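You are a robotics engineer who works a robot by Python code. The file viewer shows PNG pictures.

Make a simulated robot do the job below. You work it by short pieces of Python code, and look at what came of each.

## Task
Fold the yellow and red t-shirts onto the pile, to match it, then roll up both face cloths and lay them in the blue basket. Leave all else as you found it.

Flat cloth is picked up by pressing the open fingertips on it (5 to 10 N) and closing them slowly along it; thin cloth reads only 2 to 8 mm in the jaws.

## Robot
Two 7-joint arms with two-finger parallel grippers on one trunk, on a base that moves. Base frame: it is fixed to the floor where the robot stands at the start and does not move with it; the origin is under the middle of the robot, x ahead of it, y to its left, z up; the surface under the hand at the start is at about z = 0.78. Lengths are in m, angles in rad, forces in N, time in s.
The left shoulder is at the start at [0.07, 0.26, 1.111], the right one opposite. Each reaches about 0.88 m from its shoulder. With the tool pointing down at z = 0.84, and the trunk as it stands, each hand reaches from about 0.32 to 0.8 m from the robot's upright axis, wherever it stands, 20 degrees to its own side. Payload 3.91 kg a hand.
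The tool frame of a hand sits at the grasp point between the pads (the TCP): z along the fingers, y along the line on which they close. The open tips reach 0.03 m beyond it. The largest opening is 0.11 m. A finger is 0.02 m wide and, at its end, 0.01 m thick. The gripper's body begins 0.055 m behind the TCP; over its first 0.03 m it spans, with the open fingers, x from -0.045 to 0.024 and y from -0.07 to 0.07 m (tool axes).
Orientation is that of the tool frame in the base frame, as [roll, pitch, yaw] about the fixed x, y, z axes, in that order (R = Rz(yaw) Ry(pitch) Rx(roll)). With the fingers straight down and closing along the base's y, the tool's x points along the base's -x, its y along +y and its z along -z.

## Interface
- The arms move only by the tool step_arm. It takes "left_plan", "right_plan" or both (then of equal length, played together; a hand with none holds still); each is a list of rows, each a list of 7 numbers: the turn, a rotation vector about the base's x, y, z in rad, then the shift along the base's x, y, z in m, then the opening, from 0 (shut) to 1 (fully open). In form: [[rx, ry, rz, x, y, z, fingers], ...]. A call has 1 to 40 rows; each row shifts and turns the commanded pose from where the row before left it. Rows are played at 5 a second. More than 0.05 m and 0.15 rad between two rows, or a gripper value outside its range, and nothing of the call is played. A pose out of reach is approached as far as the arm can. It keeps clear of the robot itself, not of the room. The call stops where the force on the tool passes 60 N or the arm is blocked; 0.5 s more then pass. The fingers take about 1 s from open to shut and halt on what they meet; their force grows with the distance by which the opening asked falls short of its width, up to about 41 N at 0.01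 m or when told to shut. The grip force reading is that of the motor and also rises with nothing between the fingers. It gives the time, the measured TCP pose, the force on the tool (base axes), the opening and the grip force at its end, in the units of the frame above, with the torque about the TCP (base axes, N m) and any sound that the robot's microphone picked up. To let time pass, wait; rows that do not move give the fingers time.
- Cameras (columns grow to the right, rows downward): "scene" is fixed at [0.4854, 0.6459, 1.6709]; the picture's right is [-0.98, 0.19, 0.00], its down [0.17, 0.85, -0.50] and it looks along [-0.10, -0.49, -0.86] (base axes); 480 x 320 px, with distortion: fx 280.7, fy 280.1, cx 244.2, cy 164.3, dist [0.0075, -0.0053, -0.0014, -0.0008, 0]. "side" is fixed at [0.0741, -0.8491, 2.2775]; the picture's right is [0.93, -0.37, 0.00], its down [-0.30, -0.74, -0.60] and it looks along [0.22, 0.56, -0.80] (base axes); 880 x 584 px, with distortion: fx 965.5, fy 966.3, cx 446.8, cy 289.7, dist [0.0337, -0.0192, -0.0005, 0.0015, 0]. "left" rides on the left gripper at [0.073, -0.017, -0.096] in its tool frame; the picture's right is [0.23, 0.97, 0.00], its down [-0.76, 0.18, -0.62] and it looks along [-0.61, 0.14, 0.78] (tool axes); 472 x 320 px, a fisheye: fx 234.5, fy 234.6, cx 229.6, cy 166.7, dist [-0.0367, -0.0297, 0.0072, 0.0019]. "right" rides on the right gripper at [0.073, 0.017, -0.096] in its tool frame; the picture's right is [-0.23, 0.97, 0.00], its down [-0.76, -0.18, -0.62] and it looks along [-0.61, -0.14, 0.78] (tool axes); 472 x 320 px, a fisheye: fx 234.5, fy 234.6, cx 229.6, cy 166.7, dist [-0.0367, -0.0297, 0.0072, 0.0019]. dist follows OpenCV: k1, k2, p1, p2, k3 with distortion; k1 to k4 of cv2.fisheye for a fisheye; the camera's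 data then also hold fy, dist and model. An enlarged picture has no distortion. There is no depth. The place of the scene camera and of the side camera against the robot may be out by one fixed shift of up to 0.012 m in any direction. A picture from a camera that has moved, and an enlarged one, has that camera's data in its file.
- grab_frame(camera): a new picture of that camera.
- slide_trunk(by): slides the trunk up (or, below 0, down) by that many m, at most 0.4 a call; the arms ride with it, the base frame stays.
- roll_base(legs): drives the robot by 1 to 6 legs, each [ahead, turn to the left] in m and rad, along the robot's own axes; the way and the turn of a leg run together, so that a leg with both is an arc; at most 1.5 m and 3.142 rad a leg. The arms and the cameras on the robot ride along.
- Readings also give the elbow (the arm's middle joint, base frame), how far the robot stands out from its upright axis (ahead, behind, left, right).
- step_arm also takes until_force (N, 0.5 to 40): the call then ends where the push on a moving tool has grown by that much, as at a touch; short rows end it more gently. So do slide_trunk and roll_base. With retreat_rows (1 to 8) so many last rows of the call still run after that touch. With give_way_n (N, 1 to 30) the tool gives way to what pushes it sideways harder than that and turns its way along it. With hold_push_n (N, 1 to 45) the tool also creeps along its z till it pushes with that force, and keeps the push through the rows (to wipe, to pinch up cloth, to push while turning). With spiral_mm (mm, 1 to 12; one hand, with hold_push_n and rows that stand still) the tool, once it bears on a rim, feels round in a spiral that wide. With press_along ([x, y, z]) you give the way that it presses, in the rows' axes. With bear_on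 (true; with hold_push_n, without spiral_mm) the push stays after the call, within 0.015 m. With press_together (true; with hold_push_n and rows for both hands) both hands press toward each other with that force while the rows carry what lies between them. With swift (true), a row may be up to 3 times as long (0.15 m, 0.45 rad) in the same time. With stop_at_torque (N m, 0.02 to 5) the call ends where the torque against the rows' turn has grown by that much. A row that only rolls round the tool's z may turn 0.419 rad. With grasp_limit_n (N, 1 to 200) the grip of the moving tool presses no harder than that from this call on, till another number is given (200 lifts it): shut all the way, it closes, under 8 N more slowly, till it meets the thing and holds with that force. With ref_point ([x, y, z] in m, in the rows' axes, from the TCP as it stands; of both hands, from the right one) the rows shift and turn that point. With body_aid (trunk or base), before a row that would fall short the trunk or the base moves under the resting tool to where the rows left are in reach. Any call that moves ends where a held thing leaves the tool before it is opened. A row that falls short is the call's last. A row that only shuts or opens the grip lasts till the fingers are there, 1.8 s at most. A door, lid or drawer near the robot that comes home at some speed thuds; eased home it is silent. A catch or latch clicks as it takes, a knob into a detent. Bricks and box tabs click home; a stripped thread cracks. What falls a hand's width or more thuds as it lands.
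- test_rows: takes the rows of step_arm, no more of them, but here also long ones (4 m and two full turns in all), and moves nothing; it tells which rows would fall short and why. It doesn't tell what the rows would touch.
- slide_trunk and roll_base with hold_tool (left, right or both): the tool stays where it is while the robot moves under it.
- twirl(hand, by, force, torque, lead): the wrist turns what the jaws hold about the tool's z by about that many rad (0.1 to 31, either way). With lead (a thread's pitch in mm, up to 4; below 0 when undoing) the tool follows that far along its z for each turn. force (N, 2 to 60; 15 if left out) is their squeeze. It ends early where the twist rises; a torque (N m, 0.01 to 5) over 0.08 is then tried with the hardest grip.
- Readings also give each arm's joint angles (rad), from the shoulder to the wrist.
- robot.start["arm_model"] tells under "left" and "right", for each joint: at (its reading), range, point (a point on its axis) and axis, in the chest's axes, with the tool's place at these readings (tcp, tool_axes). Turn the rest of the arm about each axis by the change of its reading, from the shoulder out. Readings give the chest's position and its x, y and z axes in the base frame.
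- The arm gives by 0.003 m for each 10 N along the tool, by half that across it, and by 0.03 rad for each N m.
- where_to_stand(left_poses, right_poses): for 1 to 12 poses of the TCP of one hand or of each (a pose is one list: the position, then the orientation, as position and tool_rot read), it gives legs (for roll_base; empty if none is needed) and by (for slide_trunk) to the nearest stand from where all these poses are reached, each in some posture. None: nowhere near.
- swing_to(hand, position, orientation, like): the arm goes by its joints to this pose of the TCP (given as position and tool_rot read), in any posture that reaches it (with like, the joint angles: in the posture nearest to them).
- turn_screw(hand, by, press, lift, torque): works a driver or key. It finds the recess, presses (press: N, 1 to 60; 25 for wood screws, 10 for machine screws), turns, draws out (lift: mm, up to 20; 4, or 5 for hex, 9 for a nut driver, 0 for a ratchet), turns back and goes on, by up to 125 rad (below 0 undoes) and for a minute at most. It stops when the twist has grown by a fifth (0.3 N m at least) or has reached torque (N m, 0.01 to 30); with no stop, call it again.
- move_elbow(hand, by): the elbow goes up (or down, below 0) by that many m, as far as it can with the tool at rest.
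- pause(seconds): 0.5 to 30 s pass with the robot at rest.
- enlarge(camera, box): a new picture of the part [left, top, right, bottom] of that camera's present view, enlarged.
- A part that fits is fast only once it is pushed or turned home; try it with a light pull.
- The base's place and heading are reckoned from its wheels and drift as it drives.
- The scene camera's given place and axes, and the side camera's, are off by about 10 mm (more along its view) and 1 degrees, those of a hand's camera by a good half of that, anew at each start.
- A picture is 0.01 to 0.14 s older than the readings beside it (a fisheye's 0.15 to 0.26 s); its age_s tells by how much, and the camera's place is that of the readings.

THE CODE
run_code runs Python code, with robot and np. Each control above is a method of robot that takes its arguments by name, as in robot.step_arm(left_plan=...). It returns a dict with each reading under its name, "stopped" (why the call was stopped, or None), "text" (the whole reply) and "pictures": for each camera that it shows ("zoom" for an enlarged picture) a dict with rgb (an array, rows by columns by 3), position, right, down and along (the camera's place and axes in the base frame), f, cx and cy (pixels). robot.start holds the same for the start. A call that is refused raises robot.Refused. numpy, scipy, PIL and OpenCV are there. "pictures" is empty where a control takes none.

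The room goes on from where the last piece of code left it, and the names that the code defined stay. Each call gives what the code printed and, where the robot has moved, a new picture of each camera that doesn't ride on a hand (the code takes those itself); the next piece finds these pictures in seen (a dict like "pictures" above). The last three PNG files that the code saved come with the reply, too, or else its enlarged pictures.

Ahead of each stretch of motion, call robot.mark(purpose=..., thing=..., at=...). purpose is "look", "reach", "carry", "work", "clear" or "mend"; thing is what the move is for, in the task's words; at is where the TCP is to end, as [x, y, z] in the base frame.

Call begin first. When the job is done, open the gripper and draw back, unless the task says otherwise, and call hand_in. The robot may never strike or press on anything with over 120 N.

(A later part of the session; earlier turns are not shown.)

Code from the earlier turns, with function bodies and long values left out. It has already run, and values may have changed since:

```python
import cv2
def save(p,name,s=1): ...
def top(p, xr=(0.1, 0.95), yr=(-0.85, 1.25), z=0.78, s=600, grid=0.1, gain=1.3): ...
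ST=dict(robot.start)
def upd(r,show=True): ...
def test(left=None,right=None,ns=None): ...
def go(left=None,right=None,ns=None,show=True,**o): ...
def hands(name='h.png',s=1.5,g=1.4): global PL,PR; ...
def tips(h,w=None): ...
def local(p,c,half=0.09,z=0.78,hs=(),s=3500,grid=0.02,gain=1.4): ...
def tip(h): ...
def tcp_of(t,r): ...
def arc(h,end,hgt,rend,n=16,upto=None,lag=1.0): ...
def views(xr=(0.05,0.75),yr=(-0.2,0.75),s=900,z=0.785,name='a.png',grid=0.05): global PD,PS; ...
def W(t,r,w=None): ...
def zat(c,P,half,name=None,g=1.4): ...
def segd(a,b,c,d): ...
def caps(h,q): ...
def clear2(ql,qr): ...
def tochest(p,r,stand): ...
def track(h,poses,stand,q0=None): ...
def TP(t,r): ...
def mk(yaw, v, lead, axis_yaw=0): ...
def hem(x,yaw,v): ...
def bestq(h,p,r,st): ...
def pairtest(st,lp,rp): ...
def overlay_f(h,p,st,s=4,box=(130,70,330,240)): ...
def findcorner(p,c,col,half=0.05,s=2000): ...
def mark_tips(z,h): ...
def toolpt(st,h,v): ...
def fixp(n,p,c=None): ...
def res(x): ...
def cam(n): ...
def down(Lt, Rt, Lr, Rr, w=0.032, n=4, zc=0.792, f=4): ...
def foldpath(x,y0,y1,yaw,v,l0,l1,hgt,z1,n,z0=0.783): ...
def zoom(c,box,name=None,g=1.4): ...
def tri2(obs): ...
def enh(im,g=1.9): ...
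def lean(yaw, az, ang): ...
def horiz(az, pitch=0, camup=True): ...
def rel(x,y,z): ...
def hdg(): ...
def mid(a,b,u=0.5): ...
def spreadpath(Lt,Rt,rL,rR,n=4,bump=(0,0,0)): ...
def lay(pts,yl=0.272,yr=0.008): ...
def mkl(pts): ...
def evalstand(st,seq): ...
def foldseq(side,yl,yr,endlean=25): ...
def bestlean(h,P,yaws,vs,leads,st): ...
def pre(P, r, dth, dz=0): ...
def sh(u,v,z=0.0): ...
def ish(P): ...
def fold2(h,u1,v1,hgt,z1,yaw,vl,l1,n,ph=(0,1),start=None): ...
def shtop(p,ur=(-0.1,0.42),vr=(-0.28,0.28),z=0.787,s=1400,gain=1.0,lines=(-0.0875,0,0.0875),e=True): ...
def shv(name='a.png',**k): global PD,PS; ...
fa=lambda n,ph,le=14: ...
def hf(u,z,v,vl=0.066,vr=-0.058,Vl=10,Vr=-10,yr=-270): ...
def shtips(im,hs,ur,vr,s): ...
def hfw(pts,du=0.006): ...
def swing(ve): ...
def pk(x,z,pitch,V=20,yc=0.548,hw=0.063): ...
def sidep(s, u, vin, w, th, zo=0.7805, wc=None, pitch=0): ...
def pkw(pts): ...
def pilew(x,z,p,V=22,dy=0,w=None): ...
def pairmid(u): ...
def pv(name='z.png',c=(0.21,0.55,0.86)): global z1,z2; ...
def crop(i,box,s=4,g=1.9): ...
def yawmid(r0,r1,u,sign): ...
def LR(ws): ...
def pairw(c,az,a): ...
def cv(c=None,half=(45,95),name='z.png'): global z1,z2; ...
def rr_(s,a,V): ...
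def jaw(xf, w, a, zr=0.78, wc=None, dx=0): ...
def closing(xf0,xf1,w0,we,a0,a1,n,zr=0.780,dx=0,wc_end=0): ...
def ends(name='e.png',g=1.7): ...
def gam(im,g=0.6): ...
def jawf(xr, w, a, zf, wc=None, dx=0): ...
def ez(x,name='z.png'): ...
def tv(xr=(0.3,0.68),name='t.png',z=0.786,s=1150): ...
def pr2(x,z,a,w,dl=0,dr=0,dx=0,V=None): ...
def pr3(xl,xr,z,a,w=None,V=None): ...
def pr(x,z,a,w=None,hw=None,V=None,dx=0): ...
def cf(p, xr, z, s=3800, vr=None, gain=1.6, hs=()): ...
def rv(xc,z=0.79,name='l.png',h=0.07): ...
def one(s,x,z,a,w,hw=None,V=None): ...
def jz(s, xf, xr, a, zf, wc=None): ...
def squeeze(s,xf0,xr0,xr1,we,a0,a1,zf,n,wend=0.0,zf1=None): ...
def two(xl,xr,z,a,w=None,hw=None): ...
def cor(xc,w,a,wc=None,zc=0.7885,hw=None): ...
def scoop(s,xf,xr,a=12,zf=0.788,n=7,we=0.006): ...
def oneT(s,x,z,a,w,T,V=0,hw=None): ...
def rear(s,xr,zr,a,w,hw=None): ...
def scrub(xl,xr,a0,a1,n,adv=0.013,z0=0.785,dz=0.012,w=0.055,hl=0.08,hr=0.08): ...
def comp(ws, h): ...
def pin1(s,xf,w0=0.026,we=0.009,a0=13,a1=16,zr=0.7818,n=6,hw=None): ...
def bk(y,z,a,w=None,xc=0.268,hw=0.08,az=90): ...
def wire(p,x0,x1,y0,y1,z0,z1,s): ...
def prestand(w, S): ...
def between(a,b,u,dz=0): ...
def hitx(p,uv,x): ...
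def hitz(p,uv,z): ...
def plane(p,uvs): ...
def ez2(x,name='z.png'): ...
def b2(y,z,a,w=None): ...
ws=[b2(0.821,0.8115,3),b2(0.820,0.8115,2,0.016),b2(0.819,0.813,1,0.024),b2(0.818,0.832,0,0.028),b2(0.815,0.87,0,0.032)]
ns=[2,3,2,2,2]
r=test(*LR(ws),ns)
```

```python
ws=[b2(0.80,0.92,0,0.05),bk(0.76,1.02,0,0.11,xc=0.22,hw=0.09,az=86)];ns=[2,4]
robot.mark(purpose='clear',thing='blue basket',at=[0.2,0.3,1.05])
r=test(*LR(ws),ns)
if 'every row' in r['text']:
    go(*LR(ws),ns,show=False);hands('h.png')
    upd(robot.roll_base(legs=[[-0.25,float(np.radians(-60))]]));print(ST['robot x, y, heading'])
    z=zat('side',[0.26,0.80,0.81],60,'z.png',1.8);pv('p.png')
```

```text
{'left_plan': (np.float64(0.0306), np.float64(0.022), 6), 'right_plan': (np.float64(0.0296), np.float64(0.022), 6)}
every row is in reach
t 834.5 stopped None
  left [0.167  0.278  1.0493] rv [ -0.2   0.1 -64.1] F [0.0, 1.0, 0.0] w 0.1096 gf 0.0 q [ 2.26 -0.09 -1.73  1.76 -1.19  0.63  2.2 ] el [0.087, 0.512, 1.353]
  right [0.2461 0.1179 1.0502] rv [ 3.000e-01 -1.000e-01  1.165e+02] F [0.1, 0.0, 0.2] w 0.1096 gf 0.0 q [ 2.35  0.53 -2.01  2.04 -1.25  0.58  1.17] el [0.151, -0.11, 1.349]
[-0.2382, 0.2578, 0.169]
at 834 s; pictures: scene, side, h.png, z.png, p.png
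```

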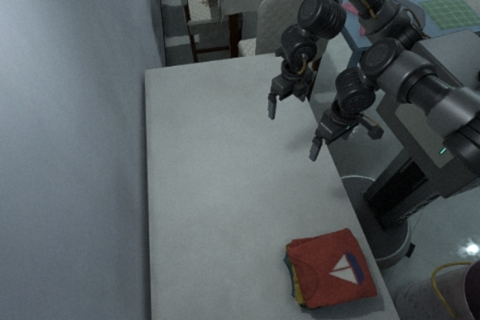

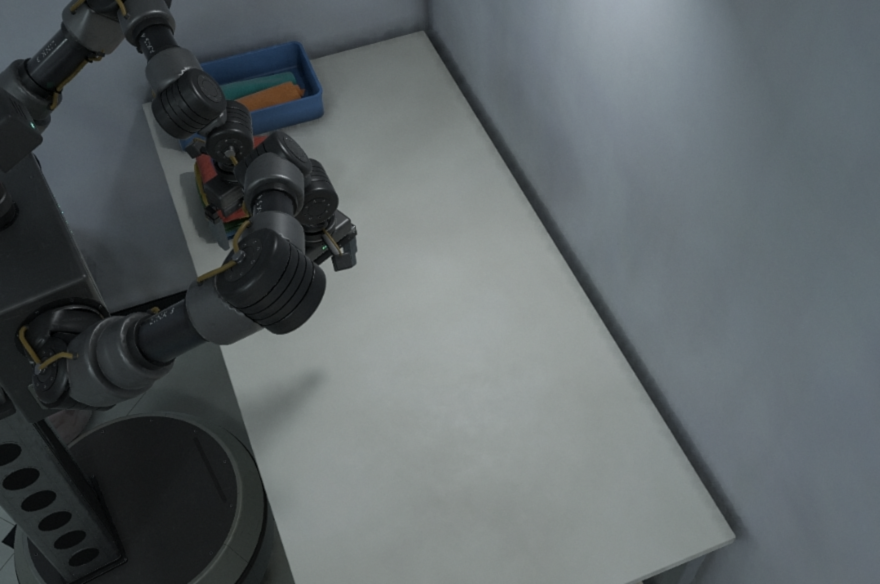

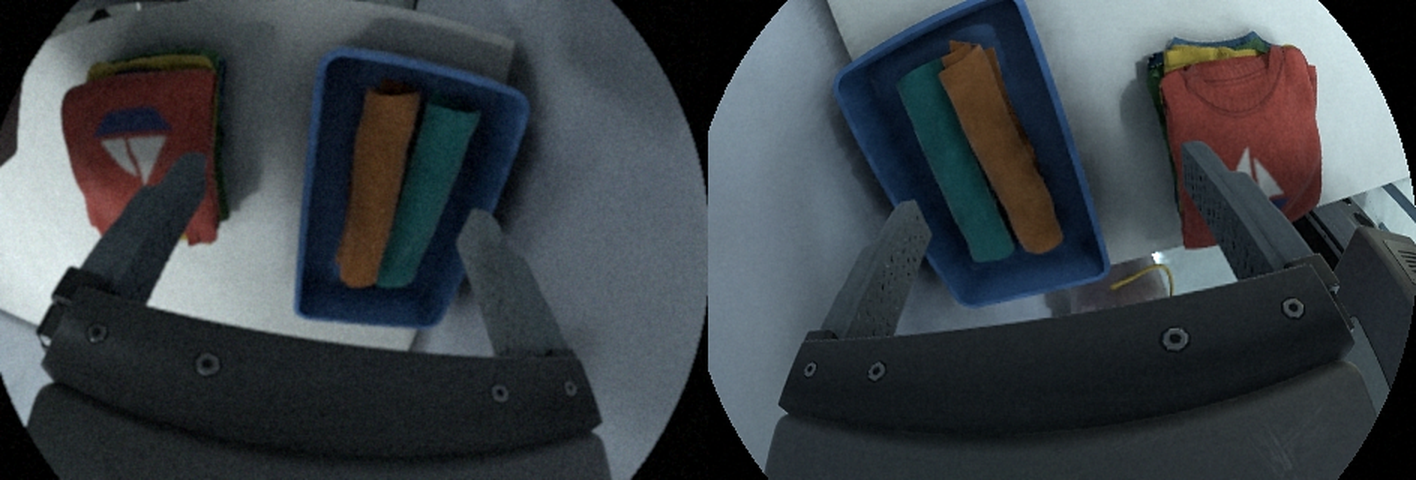

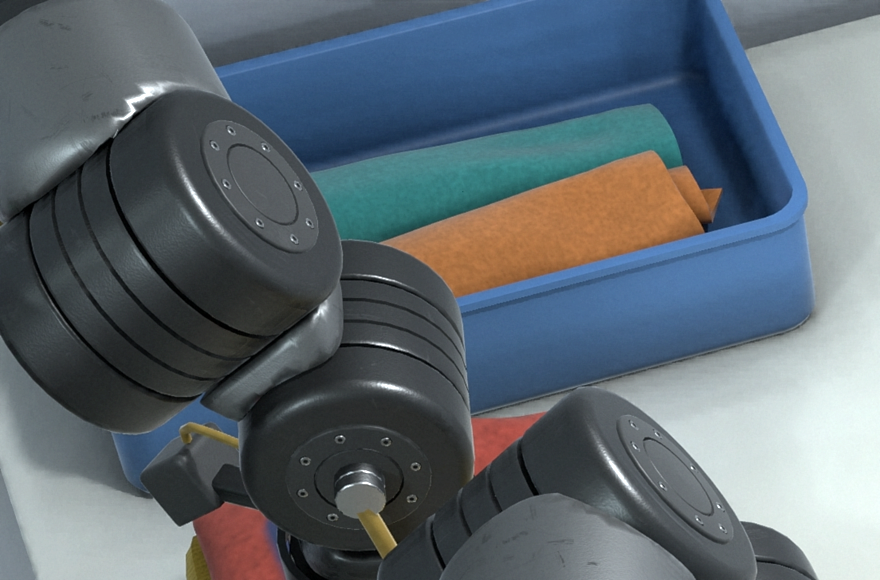

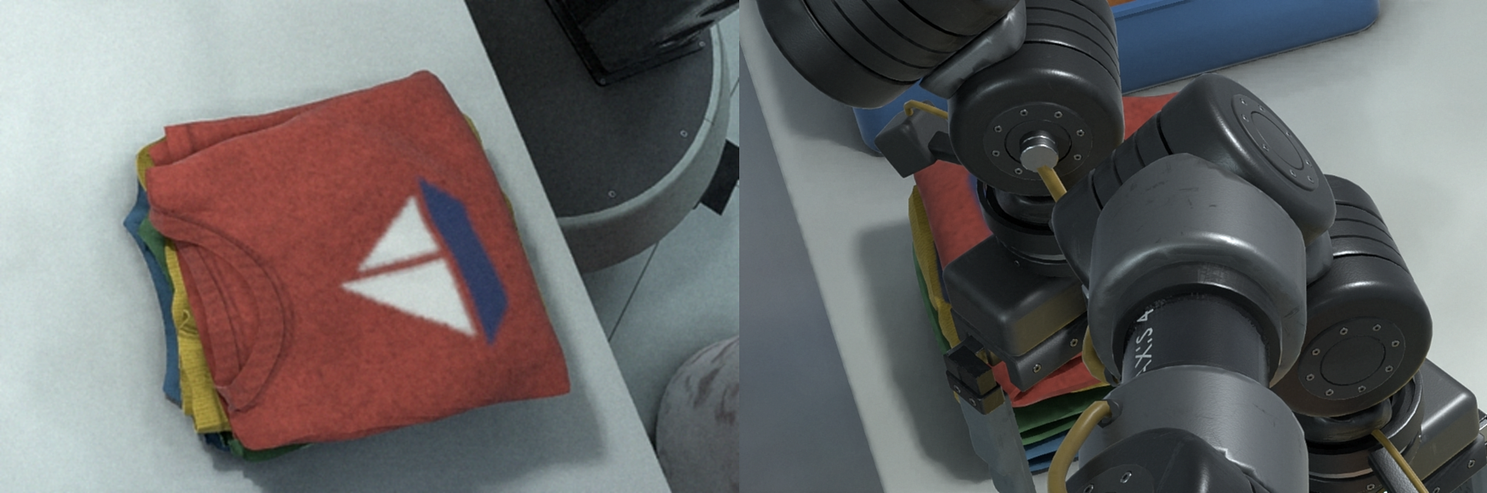

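```python
s0=robot.start['pictures'];PS=cam('scene');PD=cam('side')
A=np.hstack([cv2.resize(s0['scene']['rgb'],(720,480)),cv2.resize(PS['rgb'],(720,480))])
B=np.hstack([cv2.resize(s0['side']['rgb'][:320,:480],(720,480)),cv2.resize(PD['rgb'][:320,:480],(720,480))])
save(gam(np.vstack([A,B]),0.8),'a.png')
k=dict(xr=(0.05,0.48),yr=(0.66,0.98),z=0.849,s=1500,grid=0.02,gain=1.6)
save(np.hstack([top(fixp('side',dict(s0['side'])),**k),top(PD,**k)]),'b.png')
```

```text
at 834 s; pictures: a.png, b.png
```

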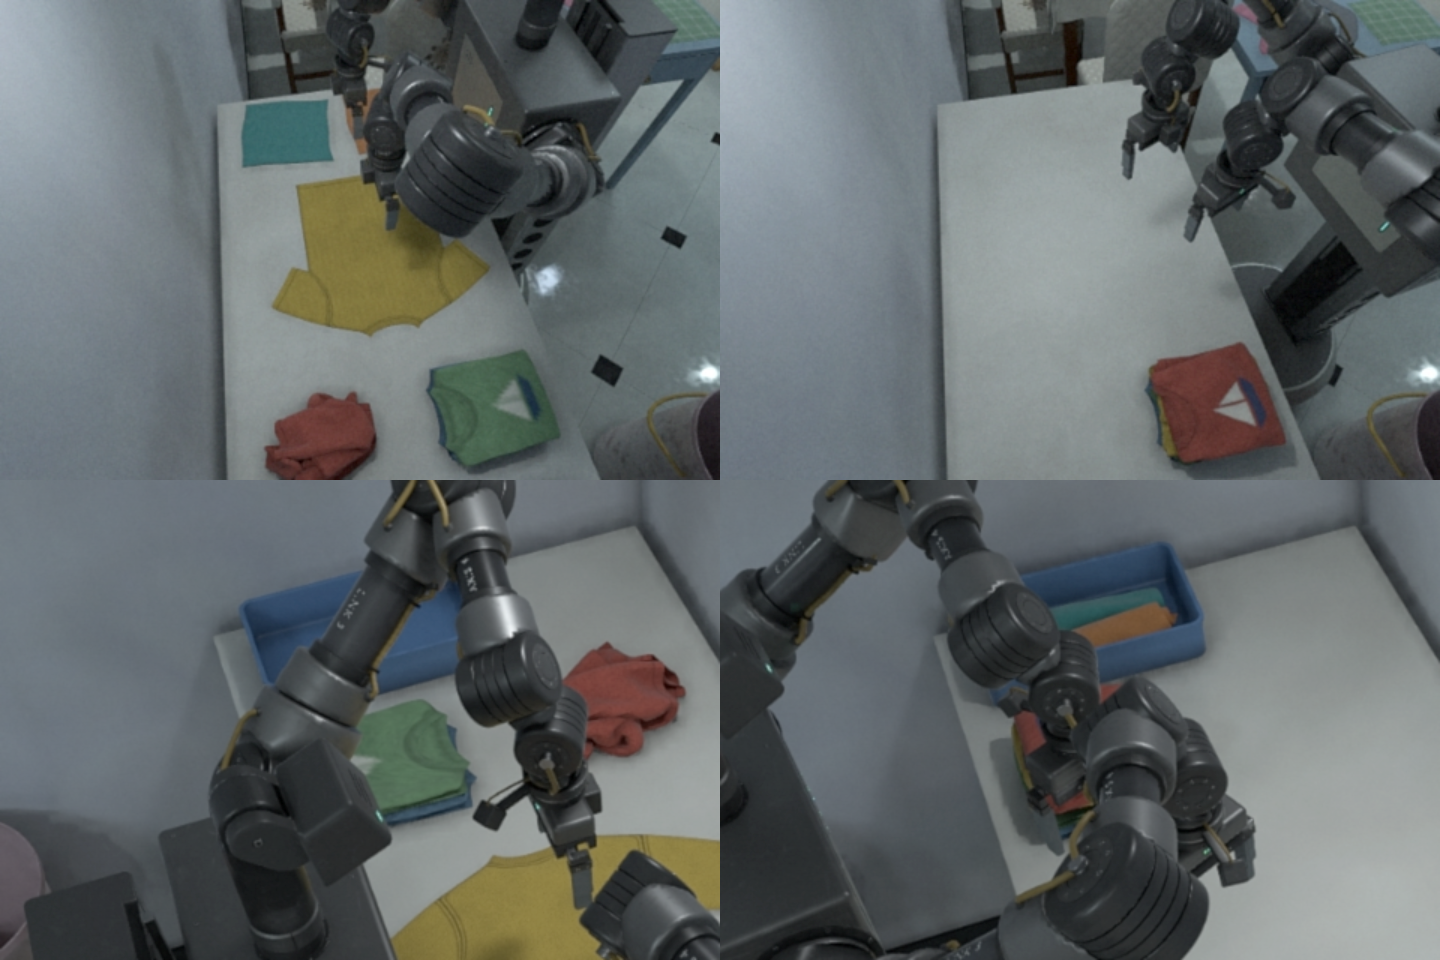

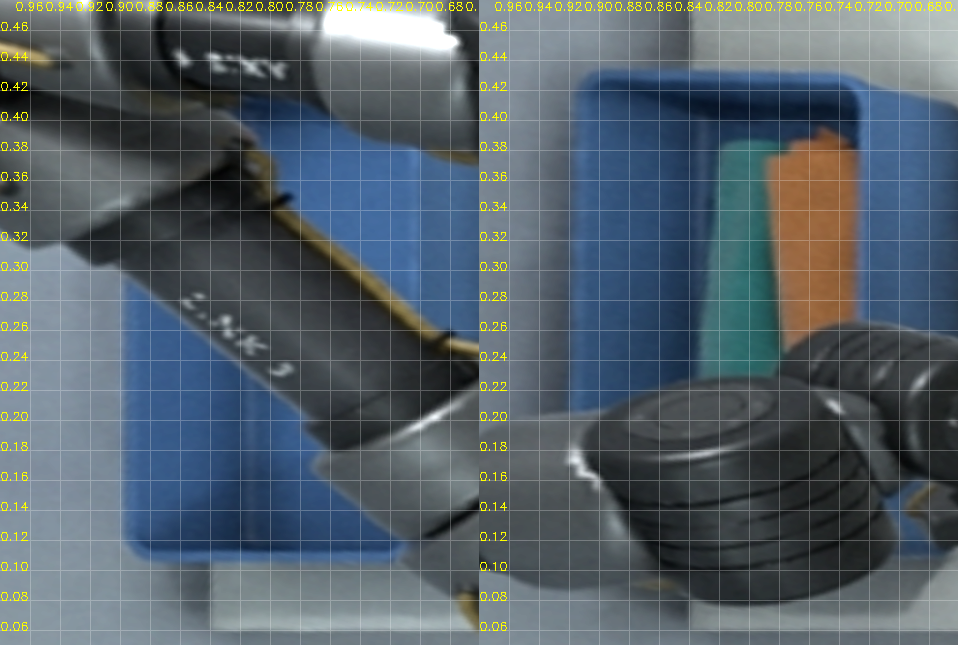

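Request:
hand_in()

```text
Handed in.
```

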